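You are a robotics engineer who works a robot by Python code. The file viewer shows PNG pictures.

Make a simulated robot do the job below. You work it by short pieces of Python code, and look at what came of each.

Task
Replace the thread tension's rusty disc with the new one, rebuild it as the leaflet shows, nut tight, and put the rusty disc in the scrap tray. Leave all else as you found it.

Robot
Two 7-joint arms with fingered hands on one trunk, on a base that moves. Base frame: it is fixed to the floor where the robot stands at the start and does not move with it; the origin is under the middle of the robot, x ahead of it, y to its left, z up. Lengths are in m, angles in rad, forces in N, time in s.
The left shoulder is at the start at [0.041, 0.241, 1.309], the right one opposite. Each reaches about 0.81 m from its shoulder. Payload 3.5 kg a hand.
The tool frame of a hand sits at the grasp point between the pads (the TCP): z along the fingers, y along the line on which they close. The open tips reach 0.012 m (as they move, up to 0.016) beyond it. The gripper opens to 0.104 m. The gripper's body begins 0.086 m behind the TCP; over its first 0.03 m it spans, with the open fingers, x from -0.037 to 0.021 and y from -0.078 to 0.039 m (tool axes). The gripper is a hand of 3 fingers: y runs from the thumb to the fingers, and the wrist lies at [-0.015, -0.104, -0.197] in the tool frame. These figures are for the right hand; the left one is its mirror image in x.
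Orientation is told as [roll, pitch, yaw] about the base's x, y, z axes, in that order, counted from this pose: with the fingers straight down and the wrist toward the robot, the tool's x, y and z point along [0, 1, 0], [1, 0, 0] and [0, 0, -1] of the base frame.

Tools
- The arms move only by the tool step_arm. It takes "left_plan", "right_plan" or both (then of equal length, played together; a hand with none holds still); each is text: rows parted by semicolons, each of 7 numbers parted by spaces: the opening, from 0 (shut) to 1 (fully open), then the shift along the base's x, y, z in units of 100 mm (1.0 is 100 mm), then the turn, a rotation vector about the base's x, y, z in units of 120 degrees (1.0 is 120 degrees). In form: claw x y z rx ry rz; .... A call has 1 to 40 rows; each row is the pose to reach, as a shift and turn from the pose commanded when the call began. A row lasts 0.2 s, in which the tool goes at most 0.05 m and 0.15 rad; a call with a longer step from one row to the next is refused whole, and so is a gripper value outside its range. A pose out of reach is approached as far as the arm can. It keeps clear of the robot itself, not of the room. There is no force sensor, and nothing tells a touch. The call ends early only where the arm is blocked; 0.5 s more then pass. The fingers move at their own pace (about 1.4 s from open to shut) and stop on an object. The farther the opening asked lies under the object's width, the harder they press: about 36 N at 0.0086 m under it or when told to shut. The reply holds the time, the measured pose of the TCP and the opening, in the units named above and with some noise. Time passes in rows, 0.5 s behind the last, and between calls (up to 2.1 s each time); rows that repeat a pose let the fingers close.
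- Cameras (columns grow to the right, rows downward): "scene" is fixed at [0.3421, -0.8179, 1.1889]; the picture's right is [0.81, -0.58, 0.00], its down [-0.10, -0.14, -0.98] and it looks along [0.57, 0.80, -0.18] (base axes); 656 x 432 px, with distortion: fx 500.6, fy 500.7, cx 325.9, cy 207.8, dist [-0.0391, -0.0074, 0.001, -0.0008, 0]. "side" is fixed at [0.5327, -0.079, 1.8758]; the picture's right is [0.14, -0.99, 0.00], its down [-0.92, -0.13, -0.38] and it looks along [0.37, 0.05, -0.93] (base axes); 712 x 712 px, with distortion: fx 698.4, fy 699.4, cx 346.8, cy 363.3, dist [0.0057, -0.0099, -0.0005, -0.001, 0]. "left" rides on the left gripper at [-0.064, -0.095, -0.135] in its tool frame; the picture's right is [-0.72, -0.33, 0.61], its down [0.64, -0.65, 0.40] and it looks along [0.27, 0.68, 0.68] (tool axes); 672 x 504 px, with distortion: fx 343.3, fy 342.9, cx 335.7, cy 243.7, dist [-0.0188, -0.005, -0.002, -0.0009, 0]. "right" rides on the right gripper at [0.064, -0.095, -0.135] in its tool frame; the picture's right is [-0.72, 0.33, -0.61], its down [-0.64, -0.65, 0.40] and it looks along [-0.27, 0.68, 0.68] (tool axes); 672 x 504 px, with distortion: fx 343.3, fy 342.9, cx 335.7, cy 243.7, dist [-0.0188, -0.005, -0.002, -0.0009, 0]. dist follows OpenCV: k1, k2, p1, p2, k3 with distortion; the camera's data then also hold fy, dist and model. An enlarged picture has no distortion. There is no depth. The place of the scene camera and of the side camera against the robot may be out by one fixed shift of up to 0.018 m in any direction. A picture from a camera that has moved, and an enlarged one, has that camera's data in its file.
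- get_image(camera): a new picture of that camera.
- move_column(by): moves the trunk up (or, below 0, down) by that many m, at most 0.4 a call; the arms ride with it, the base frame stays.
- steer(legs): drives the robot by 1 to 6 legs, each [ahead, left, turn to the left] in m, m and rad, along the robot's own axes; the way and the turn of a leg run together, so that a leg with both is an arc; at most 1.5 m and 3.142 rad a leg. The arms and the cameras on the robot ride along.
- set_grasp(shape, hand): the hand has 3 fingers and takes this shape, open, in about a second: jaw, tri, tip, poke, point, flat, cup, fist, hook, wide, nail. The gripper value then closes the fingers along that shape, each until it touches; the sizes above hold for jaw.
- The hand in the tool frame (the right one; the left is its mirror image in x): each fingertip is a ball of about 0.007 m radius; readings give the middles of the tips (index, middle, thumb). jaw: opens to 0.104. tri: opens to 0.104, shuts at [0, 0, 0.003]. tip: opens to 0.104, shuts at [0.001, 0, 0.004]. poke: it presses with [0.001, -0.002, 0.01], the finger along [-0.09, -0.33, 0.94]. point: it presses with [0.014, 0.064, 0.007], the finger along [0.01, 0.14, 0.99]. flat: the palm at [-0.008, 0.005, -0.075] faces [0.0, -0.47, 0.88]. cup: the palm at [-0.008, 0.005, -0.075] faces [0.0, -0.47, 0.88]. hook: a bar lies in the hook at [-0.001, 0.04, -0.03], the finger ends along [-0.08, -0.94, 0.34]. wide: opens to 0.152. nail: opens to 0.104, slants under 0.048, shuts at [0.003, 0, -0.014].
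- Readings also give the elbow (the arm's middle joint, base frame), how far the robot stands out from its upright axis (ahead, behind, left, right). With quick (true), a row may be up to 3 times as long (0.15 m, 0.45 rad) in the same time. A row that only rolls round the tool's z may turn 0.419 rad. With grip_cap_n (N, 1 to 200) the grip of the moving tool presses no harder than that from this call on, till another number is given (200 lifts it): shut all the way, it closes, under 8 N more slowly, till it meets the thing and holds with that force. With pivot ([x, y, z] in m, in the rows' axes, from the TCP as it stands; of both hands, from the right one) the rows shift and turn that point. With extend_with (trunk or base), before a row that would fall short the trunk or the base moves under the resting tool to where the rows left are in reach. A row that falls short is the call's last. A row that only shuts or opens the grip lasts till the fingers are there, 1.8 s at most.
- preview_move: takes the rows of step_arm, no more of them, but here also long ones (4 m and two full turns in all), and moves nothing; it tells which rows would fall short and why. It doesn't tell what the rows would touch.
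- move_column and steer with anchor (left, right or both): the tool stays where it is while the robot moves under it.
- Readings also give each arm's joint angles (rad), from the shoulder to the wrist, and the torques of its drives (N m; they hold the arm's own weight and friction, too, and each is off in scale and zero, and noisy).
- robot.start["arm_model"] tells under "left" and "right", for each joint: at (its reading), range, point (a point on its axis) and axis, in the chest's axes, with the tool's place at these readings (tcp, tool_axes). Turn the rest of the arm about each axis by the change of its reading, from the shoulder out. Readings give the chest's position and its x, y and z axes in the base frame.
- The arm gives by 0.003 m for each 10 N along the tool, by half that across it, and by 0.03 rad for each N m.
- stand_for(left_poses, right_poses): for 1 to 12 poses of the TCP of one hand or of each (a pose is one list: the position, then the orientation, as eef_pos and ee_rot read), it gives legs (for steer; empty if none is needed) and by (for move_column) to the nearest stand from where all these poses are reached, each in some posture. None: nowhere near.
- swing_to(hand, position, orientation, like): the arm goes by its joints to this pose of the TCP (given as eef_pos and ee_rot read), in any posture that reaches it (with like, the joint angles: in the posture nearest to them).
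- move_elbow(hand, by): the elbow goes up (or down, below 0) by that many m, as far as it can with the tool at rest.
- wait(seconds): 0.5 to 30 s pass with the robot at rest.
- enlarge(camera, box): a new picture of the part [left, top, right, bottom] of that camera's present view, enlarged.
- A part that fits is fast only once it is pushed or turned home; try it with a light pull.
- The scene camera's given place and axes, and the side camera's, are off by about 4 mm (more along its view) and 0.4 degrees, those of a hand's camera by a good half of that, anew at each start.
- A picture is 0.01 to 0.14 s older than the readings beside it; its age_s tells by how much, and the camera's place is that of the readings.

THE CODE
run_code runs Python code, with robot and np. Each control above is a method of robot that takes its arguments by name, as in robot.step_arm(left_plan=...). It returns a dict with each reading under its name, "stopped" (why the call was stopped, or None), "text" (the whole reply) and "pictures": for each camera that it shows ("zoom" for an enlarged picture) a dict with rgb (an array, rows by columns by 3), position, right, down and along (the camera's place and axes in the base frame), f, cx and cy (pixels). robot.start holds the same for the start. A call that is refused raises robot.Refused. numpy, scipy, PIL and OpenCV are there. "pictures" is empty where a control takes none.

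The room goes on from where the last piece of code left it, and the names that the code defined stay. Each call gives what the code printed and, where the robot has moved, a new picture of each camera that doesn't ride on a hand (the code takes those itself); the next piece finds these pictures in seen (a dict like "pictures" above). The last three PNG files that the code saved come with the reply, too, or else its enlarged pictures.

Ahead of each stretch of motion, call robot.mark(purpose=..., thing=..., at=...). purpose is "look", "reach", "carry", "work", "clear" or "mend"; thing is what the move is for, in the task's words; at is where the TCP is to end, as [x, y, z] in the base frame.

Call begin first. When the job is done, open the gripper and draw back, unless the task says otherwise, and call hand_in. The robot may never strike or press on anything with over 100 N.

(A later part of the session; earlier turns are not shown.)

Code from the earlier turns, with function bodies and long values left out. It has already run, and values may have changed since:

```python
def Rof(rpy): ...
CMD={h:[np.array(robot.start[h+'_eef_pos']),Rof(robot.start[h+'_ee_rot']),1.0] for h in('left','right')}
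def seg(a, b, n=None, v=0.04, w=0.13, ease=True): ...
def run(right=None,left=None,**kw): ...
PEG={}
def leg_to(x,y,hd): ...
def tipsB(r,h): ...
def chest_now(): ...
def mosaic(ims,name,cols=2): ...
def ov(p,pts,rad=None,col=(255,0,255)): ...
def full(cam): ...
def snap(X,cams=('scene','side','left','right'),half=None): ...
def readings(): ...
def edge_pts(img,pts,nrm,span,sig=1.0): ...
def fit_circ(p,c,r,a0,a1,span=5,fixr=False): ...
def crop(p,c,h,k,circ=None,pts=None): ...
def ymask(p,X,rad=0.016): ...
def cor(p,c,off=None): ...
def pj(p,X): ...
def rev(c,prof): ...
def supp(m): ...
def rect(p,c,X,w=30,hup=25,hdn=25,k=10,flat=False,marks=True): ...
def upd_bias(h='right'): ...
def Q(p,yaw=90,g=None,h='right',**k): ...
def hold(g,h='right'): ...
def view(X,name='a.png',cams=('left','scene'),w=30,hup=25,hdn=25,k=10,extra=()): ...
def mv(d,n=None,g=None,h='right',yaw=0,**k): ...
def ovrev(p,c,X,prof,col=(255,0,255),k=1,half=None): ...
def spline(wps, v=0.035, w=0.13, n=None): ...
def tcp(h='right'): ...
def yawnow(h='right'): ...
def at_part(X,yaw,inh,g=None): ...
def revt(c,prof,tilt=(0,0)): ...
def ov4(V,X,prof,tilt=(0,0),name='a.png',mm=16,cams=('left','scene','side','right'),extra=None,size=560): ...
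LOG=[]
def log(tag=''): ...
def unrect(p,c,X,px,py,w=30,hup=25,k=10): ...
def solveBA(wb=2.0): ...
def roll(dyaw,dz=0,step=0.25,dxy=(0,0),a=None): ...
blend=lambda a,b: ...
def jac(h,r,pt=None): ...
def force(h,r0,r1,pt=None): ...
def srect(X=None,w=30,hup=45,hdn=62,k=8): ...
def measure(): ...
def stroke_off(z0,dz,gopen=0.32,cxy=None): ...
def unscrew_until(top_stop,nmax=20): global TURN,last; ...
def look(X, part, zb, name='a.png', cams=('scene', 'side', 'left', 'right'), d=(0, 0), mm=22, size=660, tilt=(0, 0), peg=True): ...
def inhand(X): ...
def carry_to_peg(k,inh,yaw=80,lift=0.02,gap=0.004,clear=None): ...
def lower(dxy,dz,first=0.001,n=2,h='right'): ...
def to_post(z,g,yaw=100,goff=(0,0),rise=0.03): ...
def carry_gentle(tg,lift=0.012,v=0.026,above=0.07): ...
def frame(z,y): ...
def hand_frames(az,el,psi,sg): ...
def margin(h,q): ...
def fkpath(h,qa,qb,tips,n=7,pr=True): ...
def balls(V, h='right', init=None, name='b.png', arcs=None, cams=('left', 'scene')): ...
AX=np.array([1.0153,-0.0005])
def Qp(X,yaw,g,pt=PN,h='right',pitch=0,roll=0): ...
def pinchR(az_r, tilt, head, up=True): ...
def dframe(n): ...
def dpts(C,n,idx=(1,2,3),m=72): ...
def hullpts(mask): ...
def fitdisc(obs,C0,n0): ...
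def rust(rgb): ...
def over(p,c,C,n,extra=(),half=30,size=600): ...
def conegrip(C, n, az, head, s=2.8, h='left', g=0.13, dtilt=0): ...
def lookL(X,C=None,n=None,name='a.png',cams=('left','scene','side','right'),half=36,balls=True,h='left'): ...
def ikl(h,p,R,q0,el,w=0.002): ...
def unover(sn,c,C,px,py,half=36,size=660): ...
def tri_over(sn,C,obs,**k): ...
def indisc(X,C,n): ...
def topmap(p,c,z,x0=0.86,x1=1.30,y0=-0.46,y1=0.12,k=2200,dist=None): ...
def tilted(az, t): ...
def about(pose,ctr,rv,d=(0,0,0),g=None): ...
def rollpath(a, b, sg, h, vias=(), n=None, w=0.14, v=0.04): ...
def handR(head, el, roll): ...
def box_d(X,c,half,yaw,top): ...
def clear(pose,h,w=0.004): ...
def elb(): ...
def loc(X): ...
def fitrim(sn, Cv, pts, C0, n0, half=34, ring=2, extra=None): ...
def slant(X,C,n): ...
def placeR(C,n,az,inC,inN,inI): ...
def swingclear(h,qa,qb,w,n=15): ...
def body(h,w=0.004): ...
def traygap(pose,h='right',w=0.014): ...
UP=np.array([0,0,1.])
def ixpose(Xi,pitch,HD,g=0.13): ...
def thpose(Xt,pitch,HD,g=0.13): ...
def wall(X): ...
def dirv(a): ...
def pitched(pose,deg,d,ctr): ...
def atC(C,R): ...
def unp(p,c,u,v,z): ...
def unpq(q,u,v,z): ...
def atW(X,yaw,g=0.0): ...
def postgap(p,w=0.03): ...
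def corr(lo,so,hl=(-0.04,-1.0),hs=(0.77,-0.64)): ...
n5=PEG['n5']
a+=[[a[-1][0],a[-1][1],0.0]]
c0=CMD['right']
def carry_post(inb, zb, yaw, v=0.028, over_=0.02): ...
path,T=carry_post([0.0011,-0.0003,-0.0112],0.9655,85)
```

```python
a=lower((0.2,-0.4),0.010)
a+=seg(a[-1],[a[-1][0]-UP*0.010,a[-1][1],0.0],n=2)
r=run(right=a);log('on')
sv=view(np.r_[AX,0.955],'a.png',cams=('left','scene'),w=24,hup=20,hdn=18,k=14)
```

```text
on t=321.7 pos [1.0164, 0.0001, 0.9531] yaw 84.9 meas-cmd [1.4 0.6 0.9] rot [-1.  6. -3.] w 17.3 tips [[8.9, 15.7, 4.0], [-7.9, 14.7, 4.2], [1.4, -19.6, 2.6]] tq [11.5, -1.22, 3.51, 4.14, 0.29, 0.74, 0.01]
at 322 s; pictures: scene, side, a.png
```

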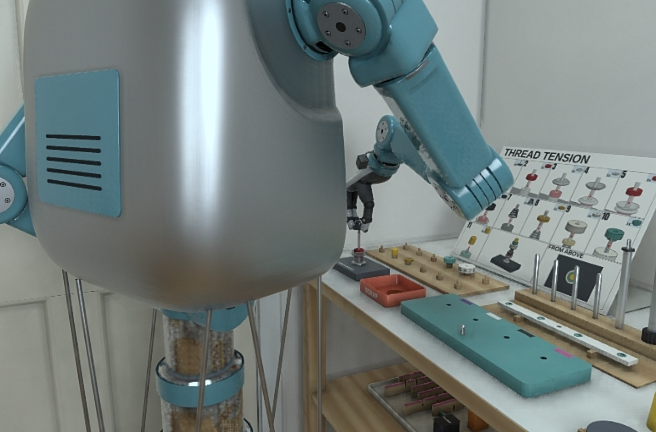

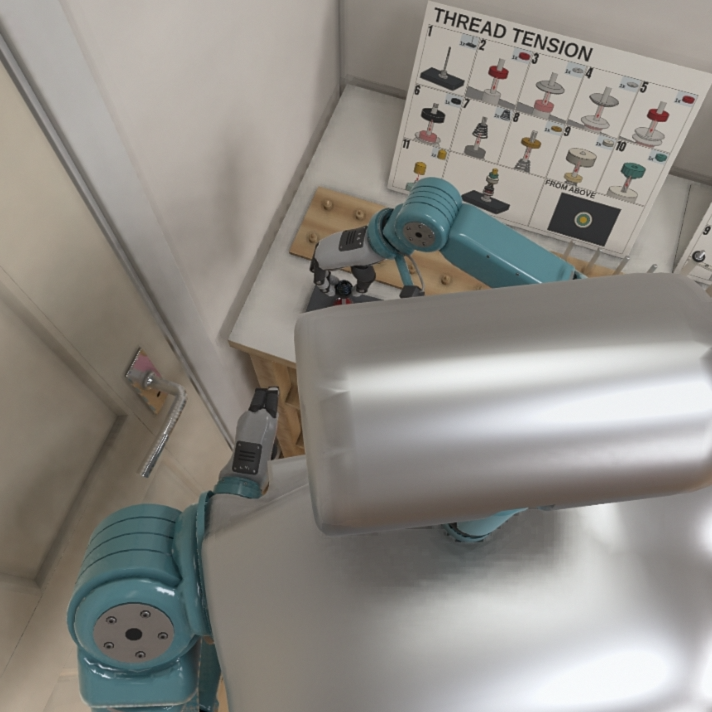

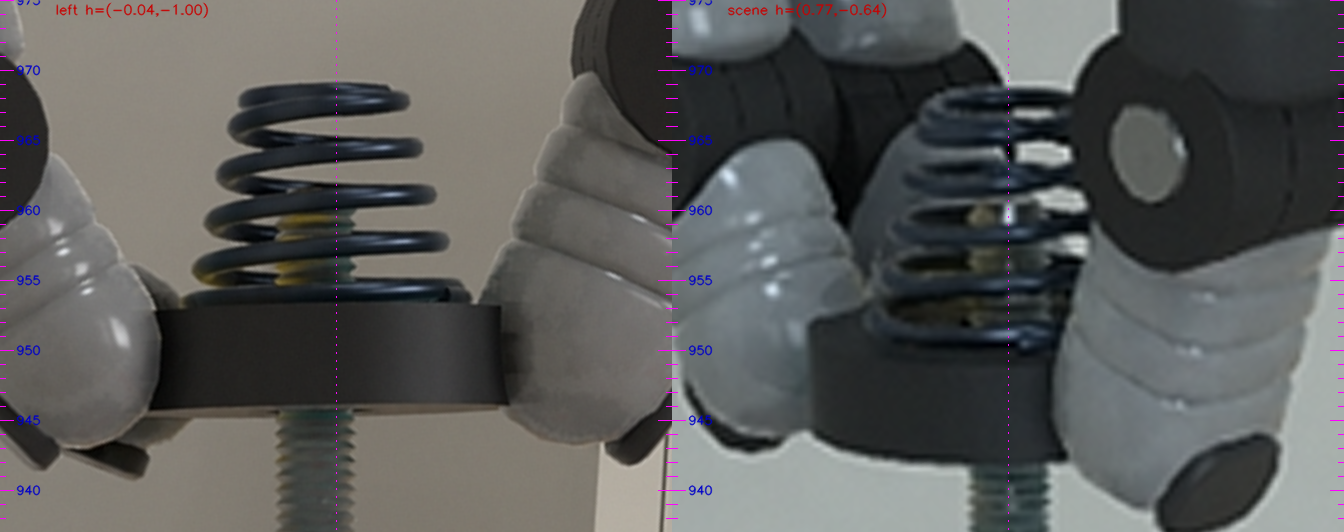

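```python
r=run(right=mv([0,0,-0.0445],n=5));log('down')
sv=view(np.r_[AX,0.905],'a.png',cams=('left','scene'),w=26,hup=22,hdn=20,k=13)
n3=PEG['n3']
s2=view(np.r_[n3[:2],0.868],'b.png',cams=('left','scene'),w=22,hup=14,hdn=12,k=14)
print([ (l[0],np.round(l[1],4),round(l[2]),np.round(l[4]['right_width'],4)) for l in LOG][:-52])
```

```text
down t=323.0 pos [1.0146, -0.0002, 0.9093] yaw 84.9 meas-cmd [-0.4  0.3  1.6] rot [ 0.  4. -3.] w 19.0 tips [[8.8, 15.4, 3.7], [-9.0, 15.2, 3.8], [-0.3, -20.6, 3.1]] tq [10.8, -0.56, 3.27, 4.21, 0.23, 0.56, 0.01]
[('open', array([1.134 , 0.0139, 0.8774]), 80, np.float64(0.0275)), ('at nut', array([1.0121, 0.004 , 0.9525]), -12, np.float64(0.0386)), ('grip', array([1.0121, 0.004 , 0.9525]), -12, np.float64(0.0161)), ('turn', array([1.0127, 0.004 , 0.9525]), 23, np.float64(0.0158)), ('turn', array([1.0127, 0.004 , 0.9525]), 160, np.float64(0.0144)), ('stroke', array([1.0135, 0.004 , 0.954 ]), 165, np.float64(0.0152)), ('stroke', array([1.0135, 0.004 , 0.9545]), 165, np.float64(0.0158)), ('stroke', array([1.0135, 0.004 , 0.955 ]), 165, np.float64(0.0158)), ('open', array([1.0135, 0.004 , 0.955 ]), 165, np.float64(0.0336)), ('stroke', array([1.0157, 0.0031, 0.955 ]), 165, np.float64(0.0193)), ('stroke', array([1.0157, 0.0031, 0.9554]), 165, np.float64(0.0174)), ('stroke', array([1.0157, 0.0031, 0.9559]), 165, np.float64(0.0143)), ('stroke', array([1.0157, 0.0031, 0.9563]), 165, np.float64(0.0174)), ('pull', array([1.0153, 0.0024, 0.9623]), 165, np.float64(0.017)), ('hover', array([ 1.1837, -0.1129,  0.8938]), 80, np.float64(0.017)), ('down', array([ 1.1807, -0.1119,  0.8833]), 80, np.float64(0.0166)), ('open', array([ 1.1807, -0.1119,  0.8833]), 80, np.float64(0.0371)), ('pre', array([1.0161, 0.0015, 0.9395]), 100, np.float64(0.0482)), ('grip',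 array([1.0161, 0.0015, 0.9395]), 100, np.float64(0.0275)), ('hover', array([ 1.1706, -0.1695,  0.8901]), 80, np.float64(0.0252)), ('down', array([ 1.1713, -0.1697,  0.8773]), 80, np.float64(0.0253)), ('open', array([ 1.1713, -0.1697,  0.8773]), 80, np.float64(0.044)), ('pre', array([1.0163, 0.0019, 0.931 ]), 100, np.float64(0.0361)), ('grip', array([1.0163, 0.0019, 0.931 ]), 100, np.float64(0.014)), ('hover', array([ 1.1263, -0.0417,  0.8856]), 80, np.float64(0.0129)), ('down', array([ 1.1286, -0.0413,  0.875 ]), 80, np.float64(0.0129)), ('open', array([ 1.1286, -0.0413,  0.875 ]), 80, np.float64(0.0315)), ('pre', array([1.0161, 0.0015, 0.9232]), 100, np.float64(0.0315)), ('grip', array([ 1.0165, -0.0007,  0.9232]), 100, np.float64(0.0049)), ('up', array([ 1.017 , -0.0012,  0.9762]), 100, np.float64(0.0016)), ('pre', array([1.0159, 0.0005, 0.9108]), 100, np.float64(0.0404))]
at 323 s; pictures: scene, side, a.png, b.png
```

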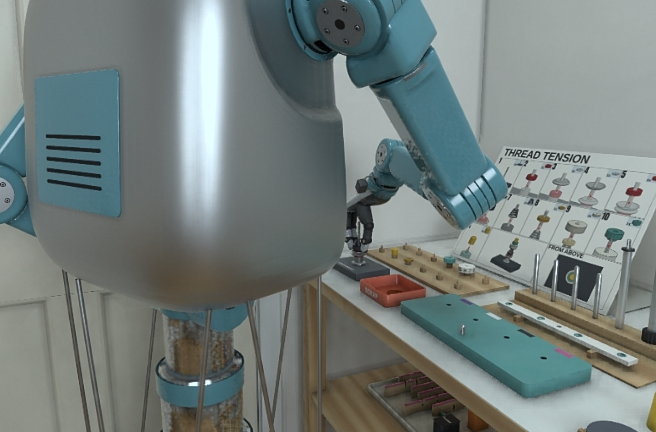

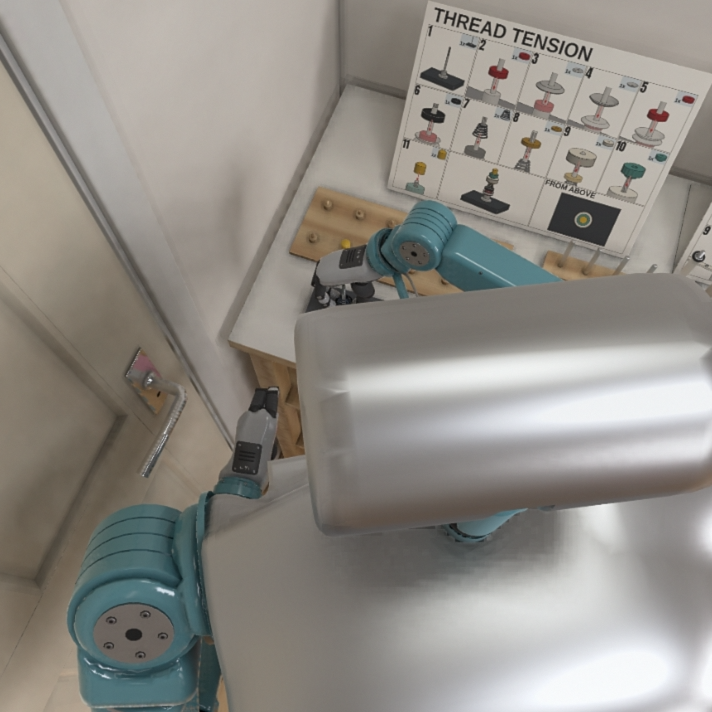

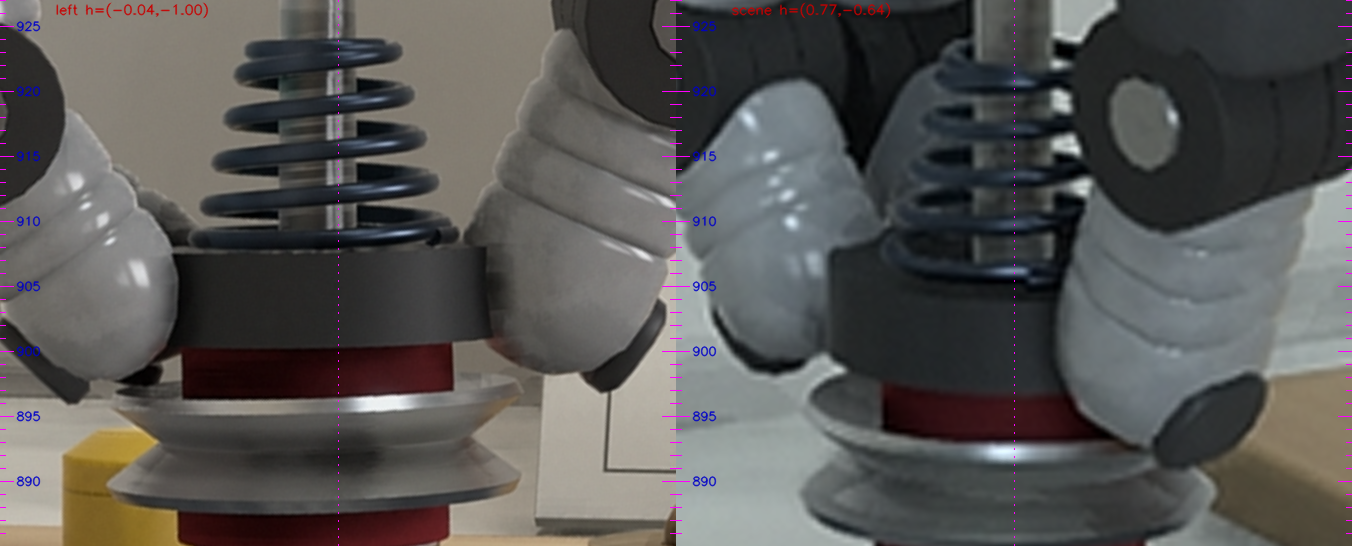

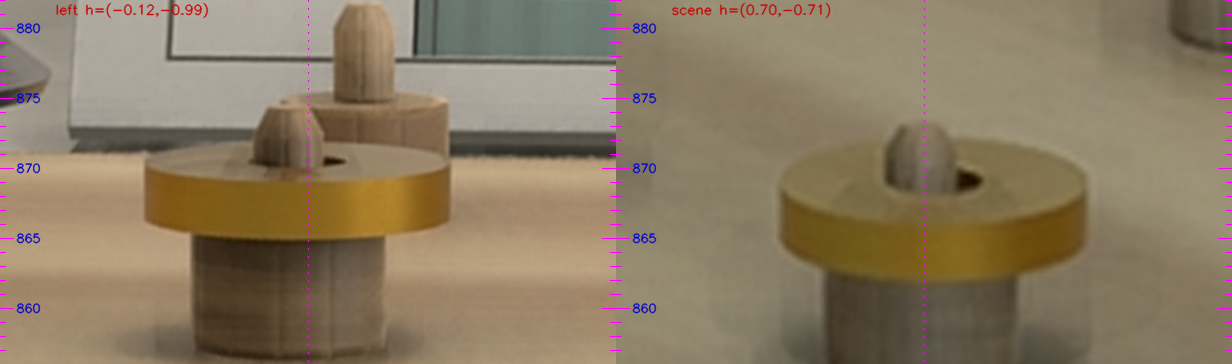

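```python
def leave_to(G,gopen,name,thing,ztop=0.992,above=0.045):
    c0=CMD['right']
    robot.mark(purpose='clear',thing=name,at=[float(c0[0][0]),float(c0[0][1]),ztop])
    o=[c0[0].copy(),c0[1],gopen]
    m=seg(o,G,n=2,ease=False)[0]
    pts=[o,[np.r_[c0[0][:2],ztop+0.004],c0[1],gopen],[np.r_[m[0][:2],ztop-0.004],m[1],G[2]],[G[0]+UP*above,G[1],G[2]],G]
    path=spline(pts,v=0.042)
    return [o],path
BR=np.r_[n3[:2]+[0.0003,-0.00065],0.865]
Gb=[np.r_[BR[:2]+[-0.0003,0.0003],0.8745],Rof(np.radians([0,0,80])),0.35]
o,path=leave_to(Gb,0.40,'black washer with the spring','brass washer')
print([np.round([np.linalg.norm(p[0][:2]-AX)*1000,p[0][2]*1000-15-961],0).tolist() for p in path])
r=run(right=o+path[:3]) if False else None
```

```text
[[0.0, -52.0], [0.0, -18.0], [18.0, 15.0], [56.0, 6.0], [86.0, -20.0], [110.0, -52.0], [118.0, -85.0], [118.0, -102.0]]
at 323 s; pictures: none, as the robot has not moved
```

```python
r=run(right=o)
robot.mark(purpose='reach',thing='brass washer',at=[float(x) for x in Gb[0]])
r=run(right=path);log('pre')
sv=view(np.r_[BR[:2],0.868],'a.png',cams=('left','scene'),w=32,hup=18,hdn=14,k=10,extra=('side','right'))
```

```text
pre t=326.7 pos [1.1262, -0.0442, 0.8746] yaw 80.1 meas-cmd [ 0.5 -1.7  0.1] rot [ 4. -4.  2.] w 36.0 tips [[9.3, 24.7, 3.7], [-9.8, 25.6, 4.2], [0.1, -25.9, 3.6]] tq [13.18, 0.54, 2.85, 4.79, 0.35, 0.63, 0.05]
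at 327 s; pictures: scene, side, a.png
```

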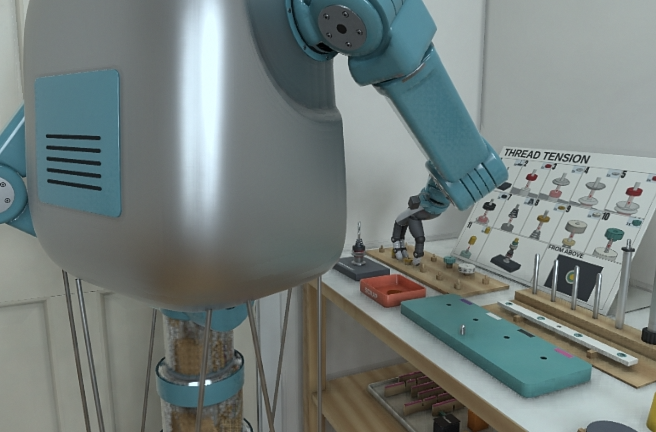

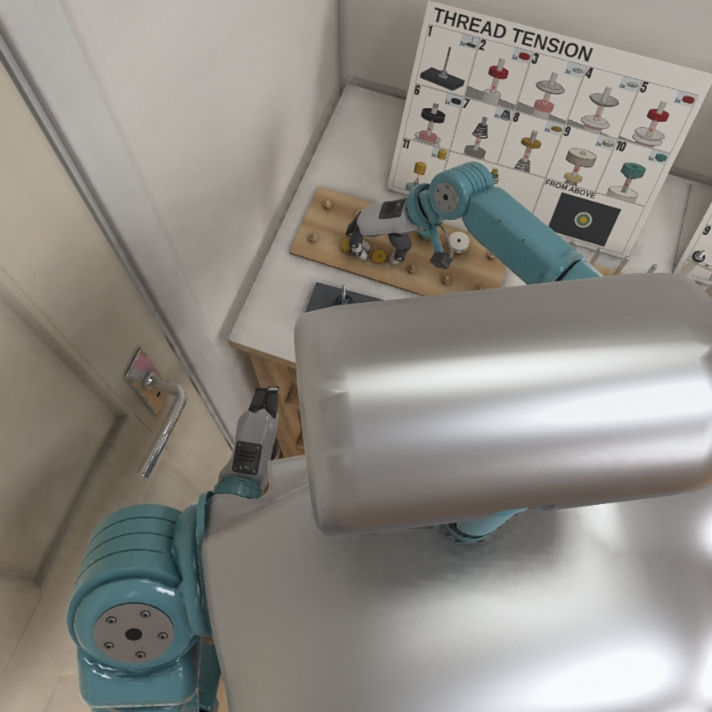

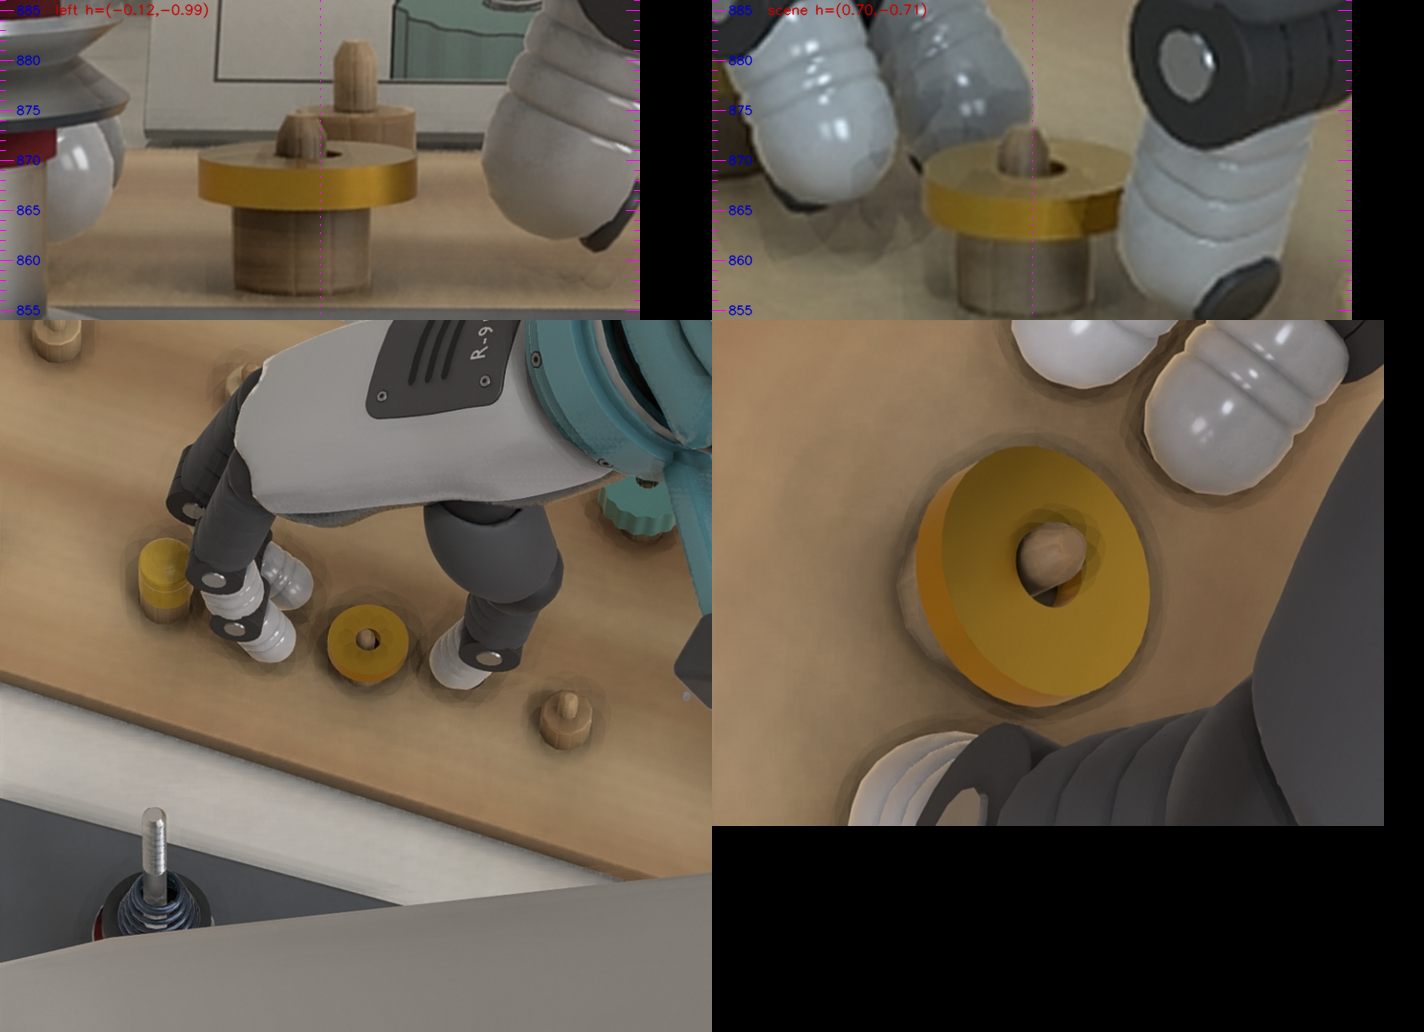

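```python
a=mv([-0.0015,0.0,-0.0010],n=1);a+=[[a[-1][0],a[-1][1],0.0]]
r=run(right=a,grip_cap_n=8);log('grip')
robot.mark(purpose='carry',thing='brass washer',at=[float(AX[0]),float(AX[1]),0.931])
c0=CMD['right']
r=run(right=[[c0[0]+UP*z,c0[1],0.0] for z in(0.003,0.010,0.017)]);log('up')
sv=view(np.r_[BR[:2],0.880],'a.png',cams=('left','scene'),w=26,hup=18,hdn=14,k=13)
```

```text
grip t=328.7 pos [1.1253, -0.044, 0.8729] yaw 80.1 meas-cmd [ 1.1 -1.5 -0.6] rot [ 4. -4.  2.] w 13.8 tips [[8.3, 13.4, 3.4], [-8.1, 13.6, 4.0], [0.0, -14.9, 3.0]] tq [13.78, 0.19, 2.94, 4.54, 0.45, 0.59, 0.0]
up t=329.8 pos [1.1239, -0.0428, 0.8922] yaw 80.0 meas-cmd [-0.3 -0.3  1.7] rot [ 4. -4.  1.] w 14.5 tips [[9.1, 12.9, 3.7], [-9.2, 12.1, 3.4], [0.0, -14.7, 3.3]] tq [13.99, 0.66, 3.39, 4.56, 0.51, 0.51, -0.03]
at 330 s; pictures: scene, side, a.png
```

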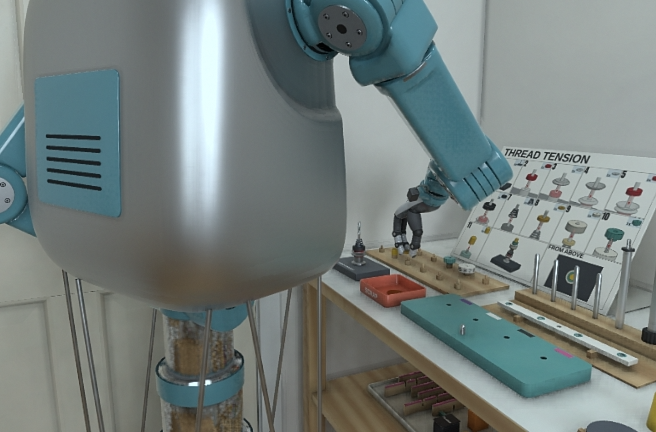

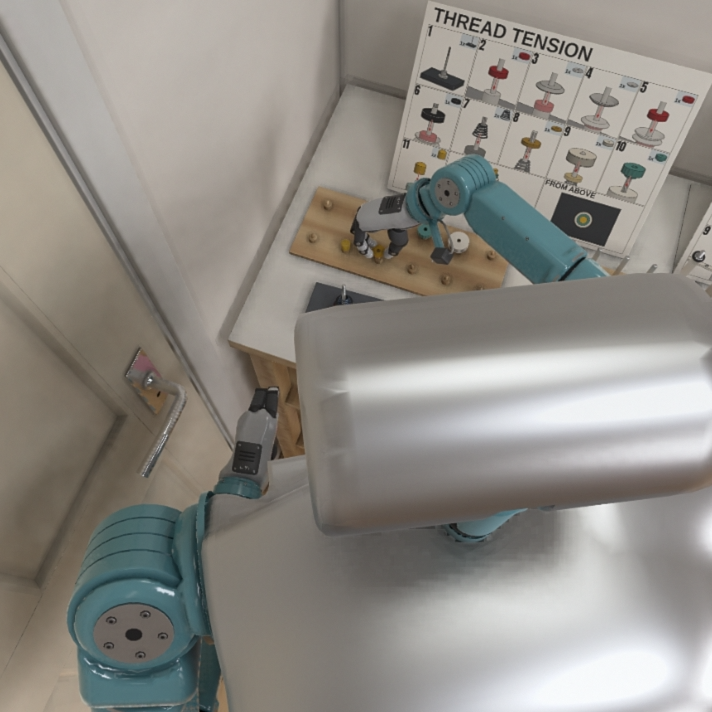

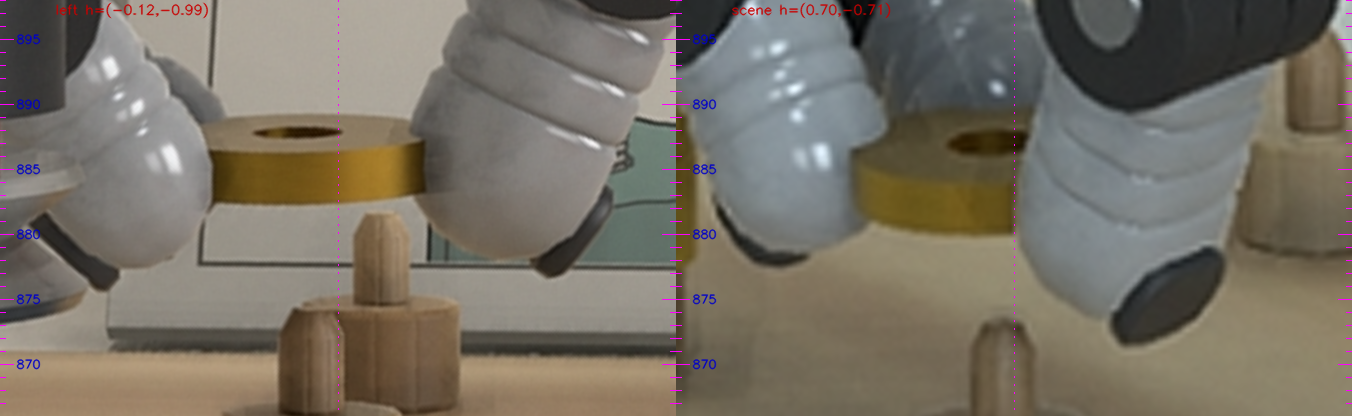

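```python
def carry_post2(inb,zb,yaw,v=0.036):
    path,T=carry_post(inb,zb+0.004,yaw,v=v,over_=0.022)
    T2=[T[0]-UP*0.004,T[1],T[2]]
    return path+[T2],T2
path,T=carry_post2([0.0013,0.0015,-0.0080],0.9645,85)
print([np.round([np.linalg.norm(p[0][:2]-AX)*1000,p[0][2]*1000-15-961],0).tolist() for p in path])
r=run(right=path);log('hover')
sv=view(np.r_[AX,0.964],'a.png',cams=('left','scene'),w=24,hup=14,hdn=10,k=14)
```

```text
[[117.0, -71.0], [105.0, -44.0], [84.0, -16.0], [59.0, 9.0], [28.0, 22.0], [2.0, 14.0], [2.0, 0.0], [2.0, -4.0]]
hover t=331.9 pos [1.0147, -0.0027, 0.9709] yaw 84.9 meas-cmd [ 0.6 -0.6 -1.6] rot [ 2.  7. -2.] w 14.6 tips [[9.1, 12.9, 3.7], [-9.0, 13.3, 3.6], [-0.5, -16.3, 2.3]] tq [11.81, -0.17, 3.93, 4.45, 0.22, 0.77, 0.02]
at 332 s; pictures: scene, side, a.png
```

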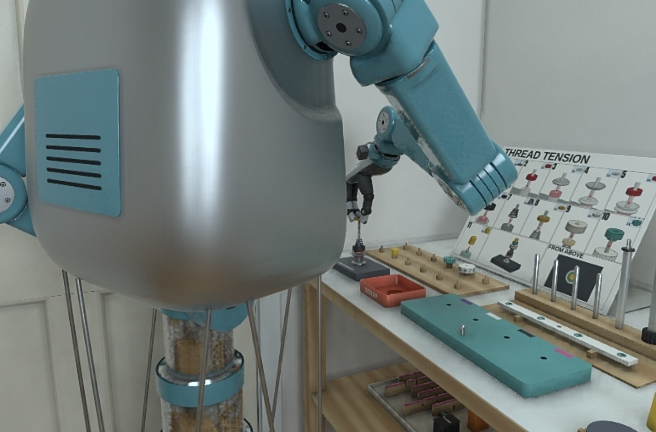

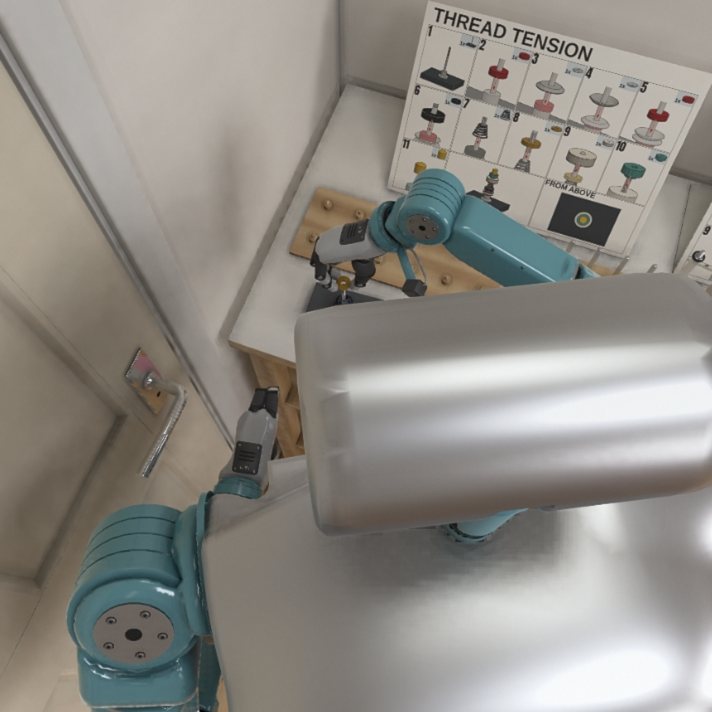

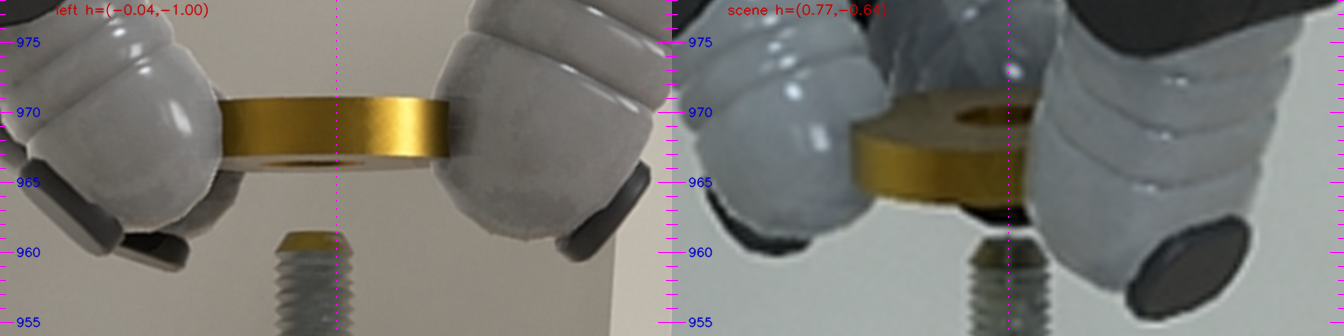

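```python
r=run(right=mv([0.0009,-0.0002,-0.003],n=2));log('hover2')
sv=view(np.r_[AX,0.964],'a.png',cams=('left','scene'),w=24,hup=12,hdn=10,k=14)
```

```text
hover2 t=332.6 pos [1.015, -0.003, 0.968] yaw 84.8 meas-cmd [-0.  -0.7 -1.5] rot [-1.  7. -4.] w 14.5 tips [[9.1, 12.9, 3.7], [-9.0, 13.3, 3.6], [0.0, -14.4, 3.0]] tq [11.75, -0.05, 3.98, 4.6, 0.25, 0.79, -0.01]
at 333 s; pictures: scene, side, a.png
```

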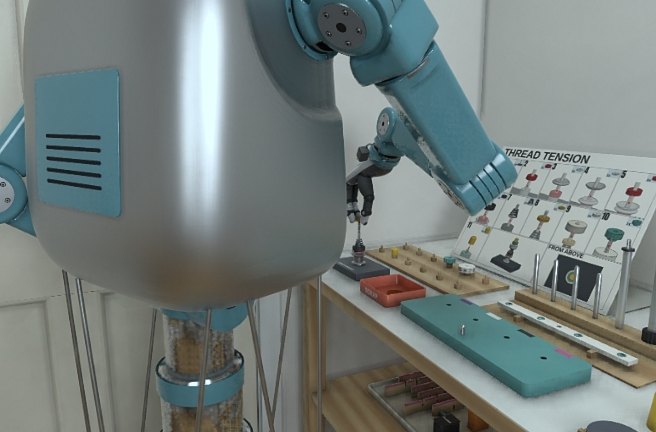

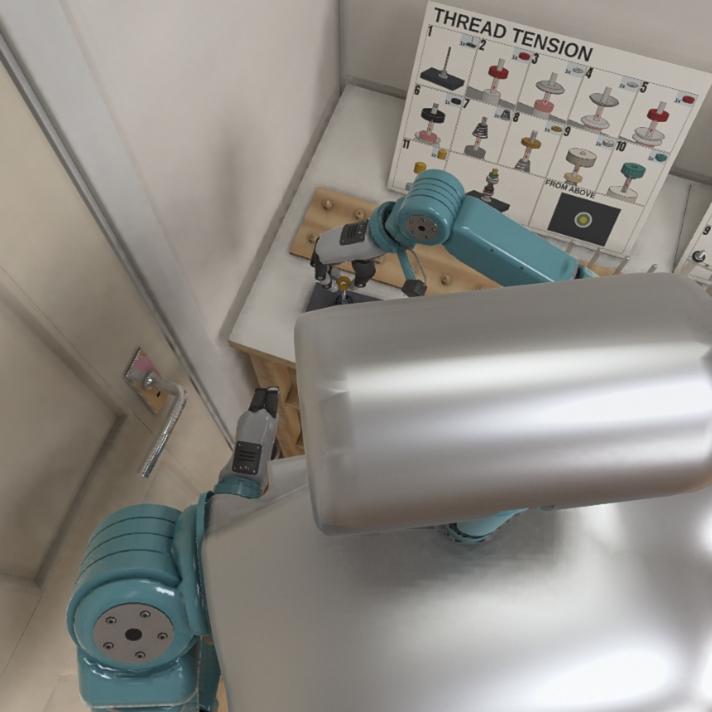

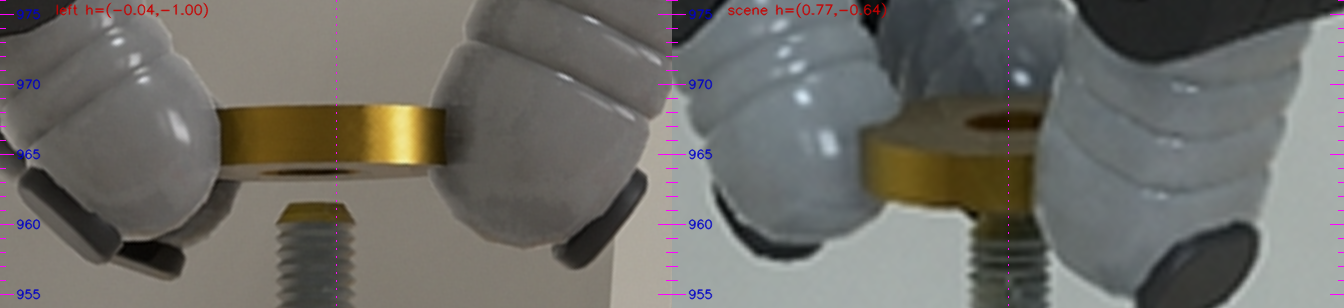

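```python
a=lower((-0.2,-0.3),0.009)
a+=seg(a[-1],[a[-1][0]-UP*0.0308,a[-1][1],0.0],n=4)
r=run(right=a);log('down')
sv=view(np.r_[AX,0.920],'a.png',cams=('left','scene'),w=26,hup=20,hdn=18,k=13)
f5=PEG['f5']
s2=view(np.r_[f5[:2],0.870],'b.png',cams=('left','scene'),w=24,hup=14,hdn=14,k=14,extra=('side',))
```

```text
down t=334.5 pos [1.0132, -0.0013, 0.9296] yaw 84.9 meas-cmd [-1.6  1.3 -0.1] rot [ 1.  5. -3.] w 14.6 tips [[9.1, 12.9, 3.7], [-9.0, 13.3, 3.6], [0.0, -14.4, 3.0]] tq [11.65, -0.78, 3.75, 4.29, 0.16, 0.79, -0.03]
at 335 s; pictures: scene, side, a.png, b.png
```

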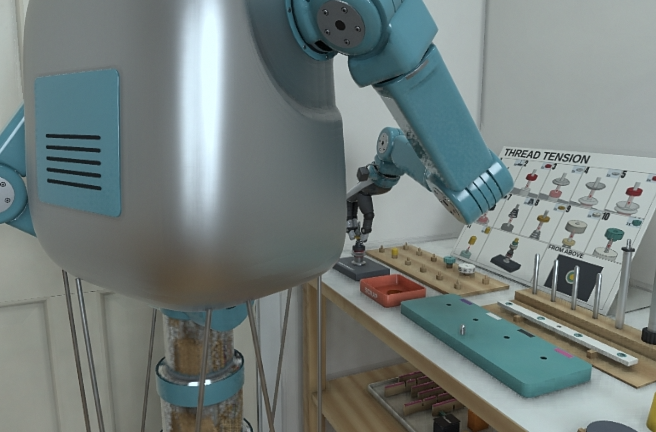

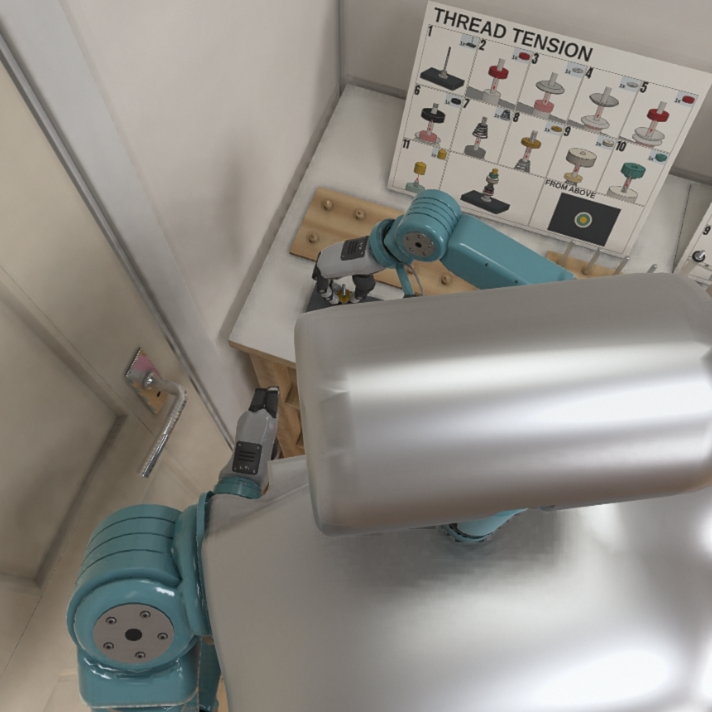

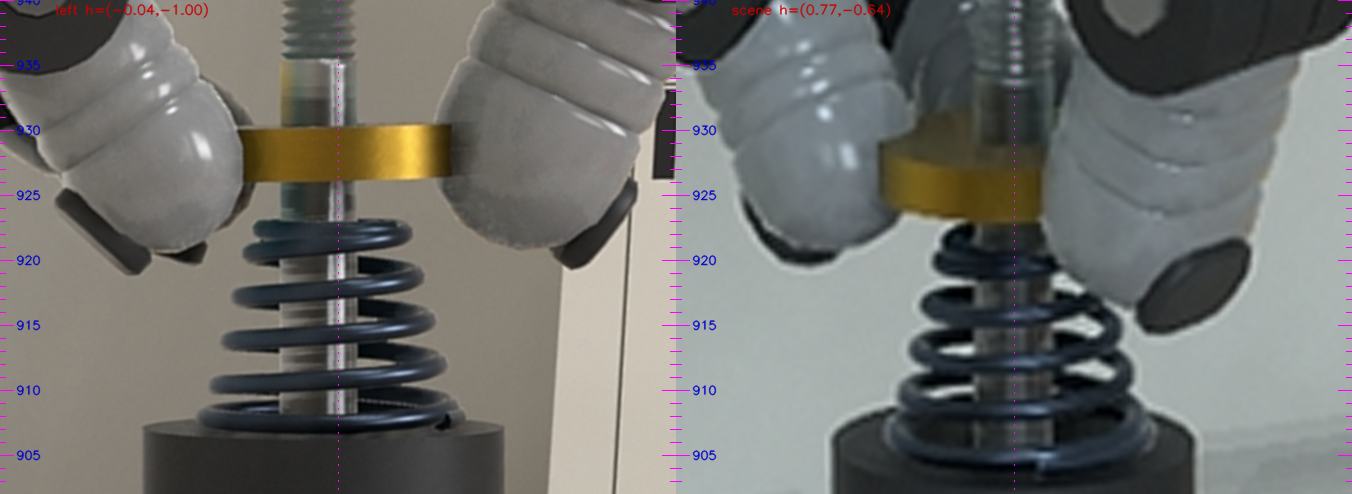

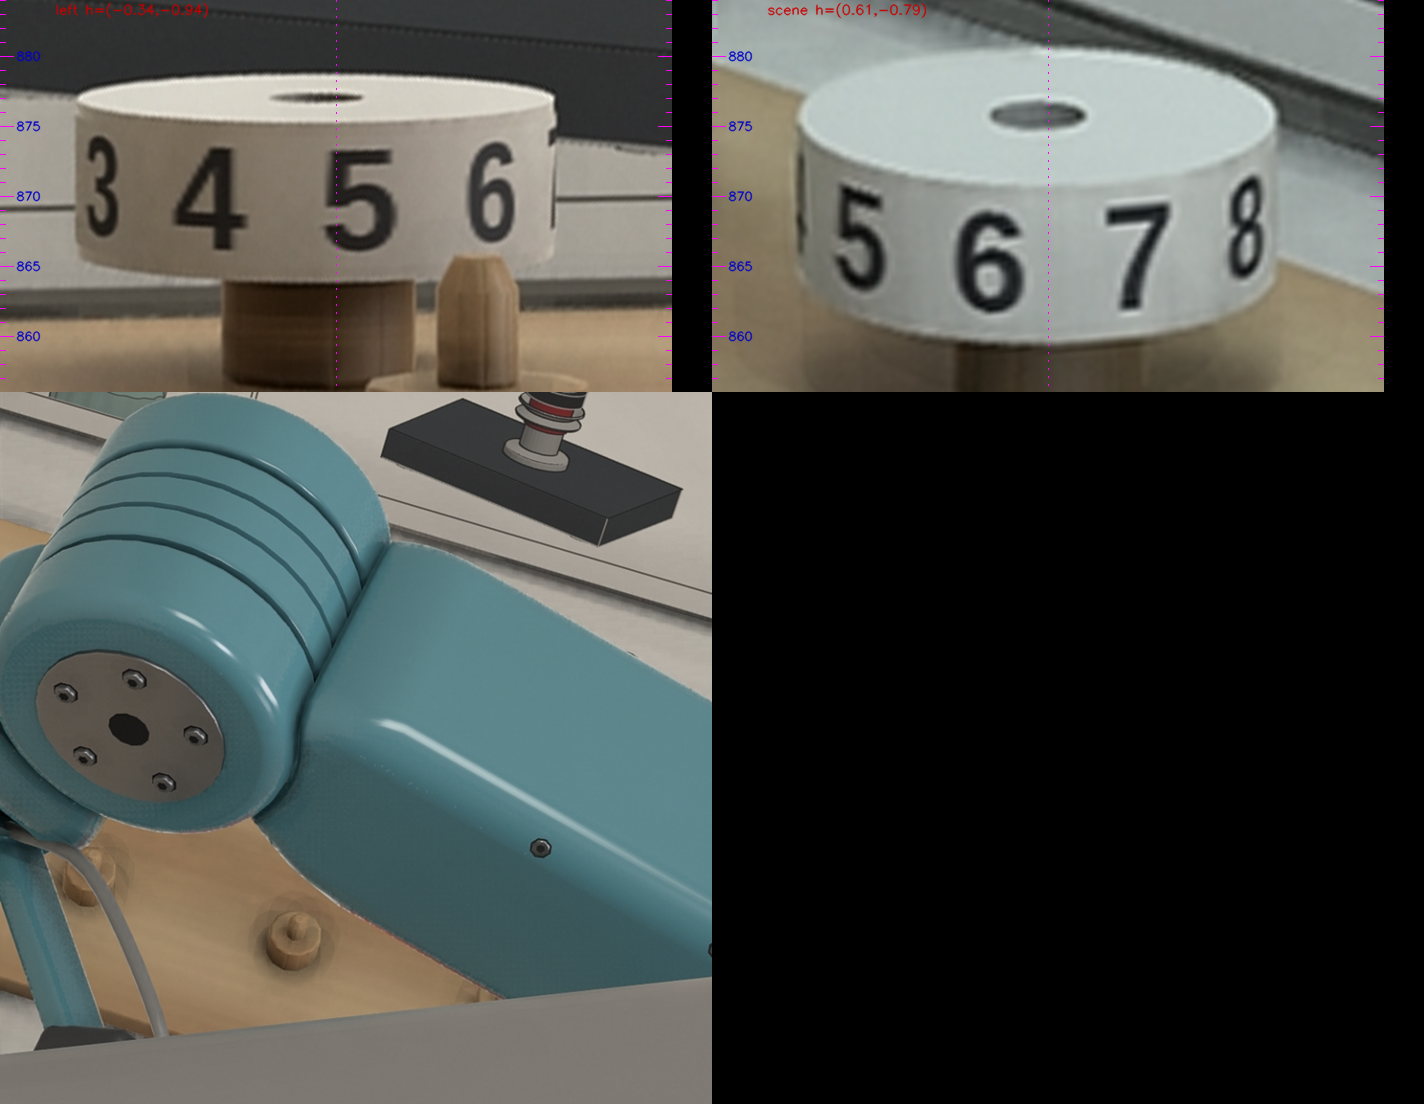

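```python
a=mv([0,0,-0.0026],n=1)
a+=[[a[-1][0],a[-1][1],0.0]]
a[-1][2]=0.32
robot.mark(purpose='clear',thing='brass washer',at=[float(x) for x in a[-1][0]])
r=run(right=a)
DL=np.r_[f5[:2]+[-0.0007,0.0004],0.865]
Gd=[np.r_[DL[:2]+[-0.0008,0.0003],0.8778],Rof(np.radians([0,0,80])),0.43]
o,path=leave_to(Gd,0.32,'brass washer','dial',above=0.05)
print([np.round([np.linalg.norm(p[0][:2]-AX)*1000,p[0][2]*1000-15-961],0).tolist() for p in path])
robot.mark(purpose='reach',thing='dial',at=[float(x) for x in Gd[0]])
r=run(right=path);log('pre')
sv=view(np.r_[DL[:2],0.871],'a.png',cams=('left','scene'),w=40,hup=20,hdn=16,k=8,extra=('side','right'))
s2=view(np.r_[AX,0.915],'b.png',cams=('left','scene'),w=22,hup=20,hdn=34,k=10)
```

```text
[[2.0, -33.0], [6.0, -0.0], [39.0, 16.0], [78.0, 14.0], [116.0, 5.0], [153.0, -9.0], [188.0, -27.0], [219.0, -51.0], [229.0, -82.0], [229.0, -98.0]]
pre t=338.4 pos [1.1708, -0.1711, 0.8773] yaw 80.1 meas-cmd [ 1.2 -1.6 -0.5] rot [5. 1. 2.] w 43.3 tips [[8.6, 29.3, 4.1], [-9.3, 29.2, 5.0], [0.0, -30.5, 2.5]] tq [12.4, 3.17, 3.2, 4.29, 0.49, 0.49, 0.05]
at 338 s; pictures: scene, side, a.png, b.png
```

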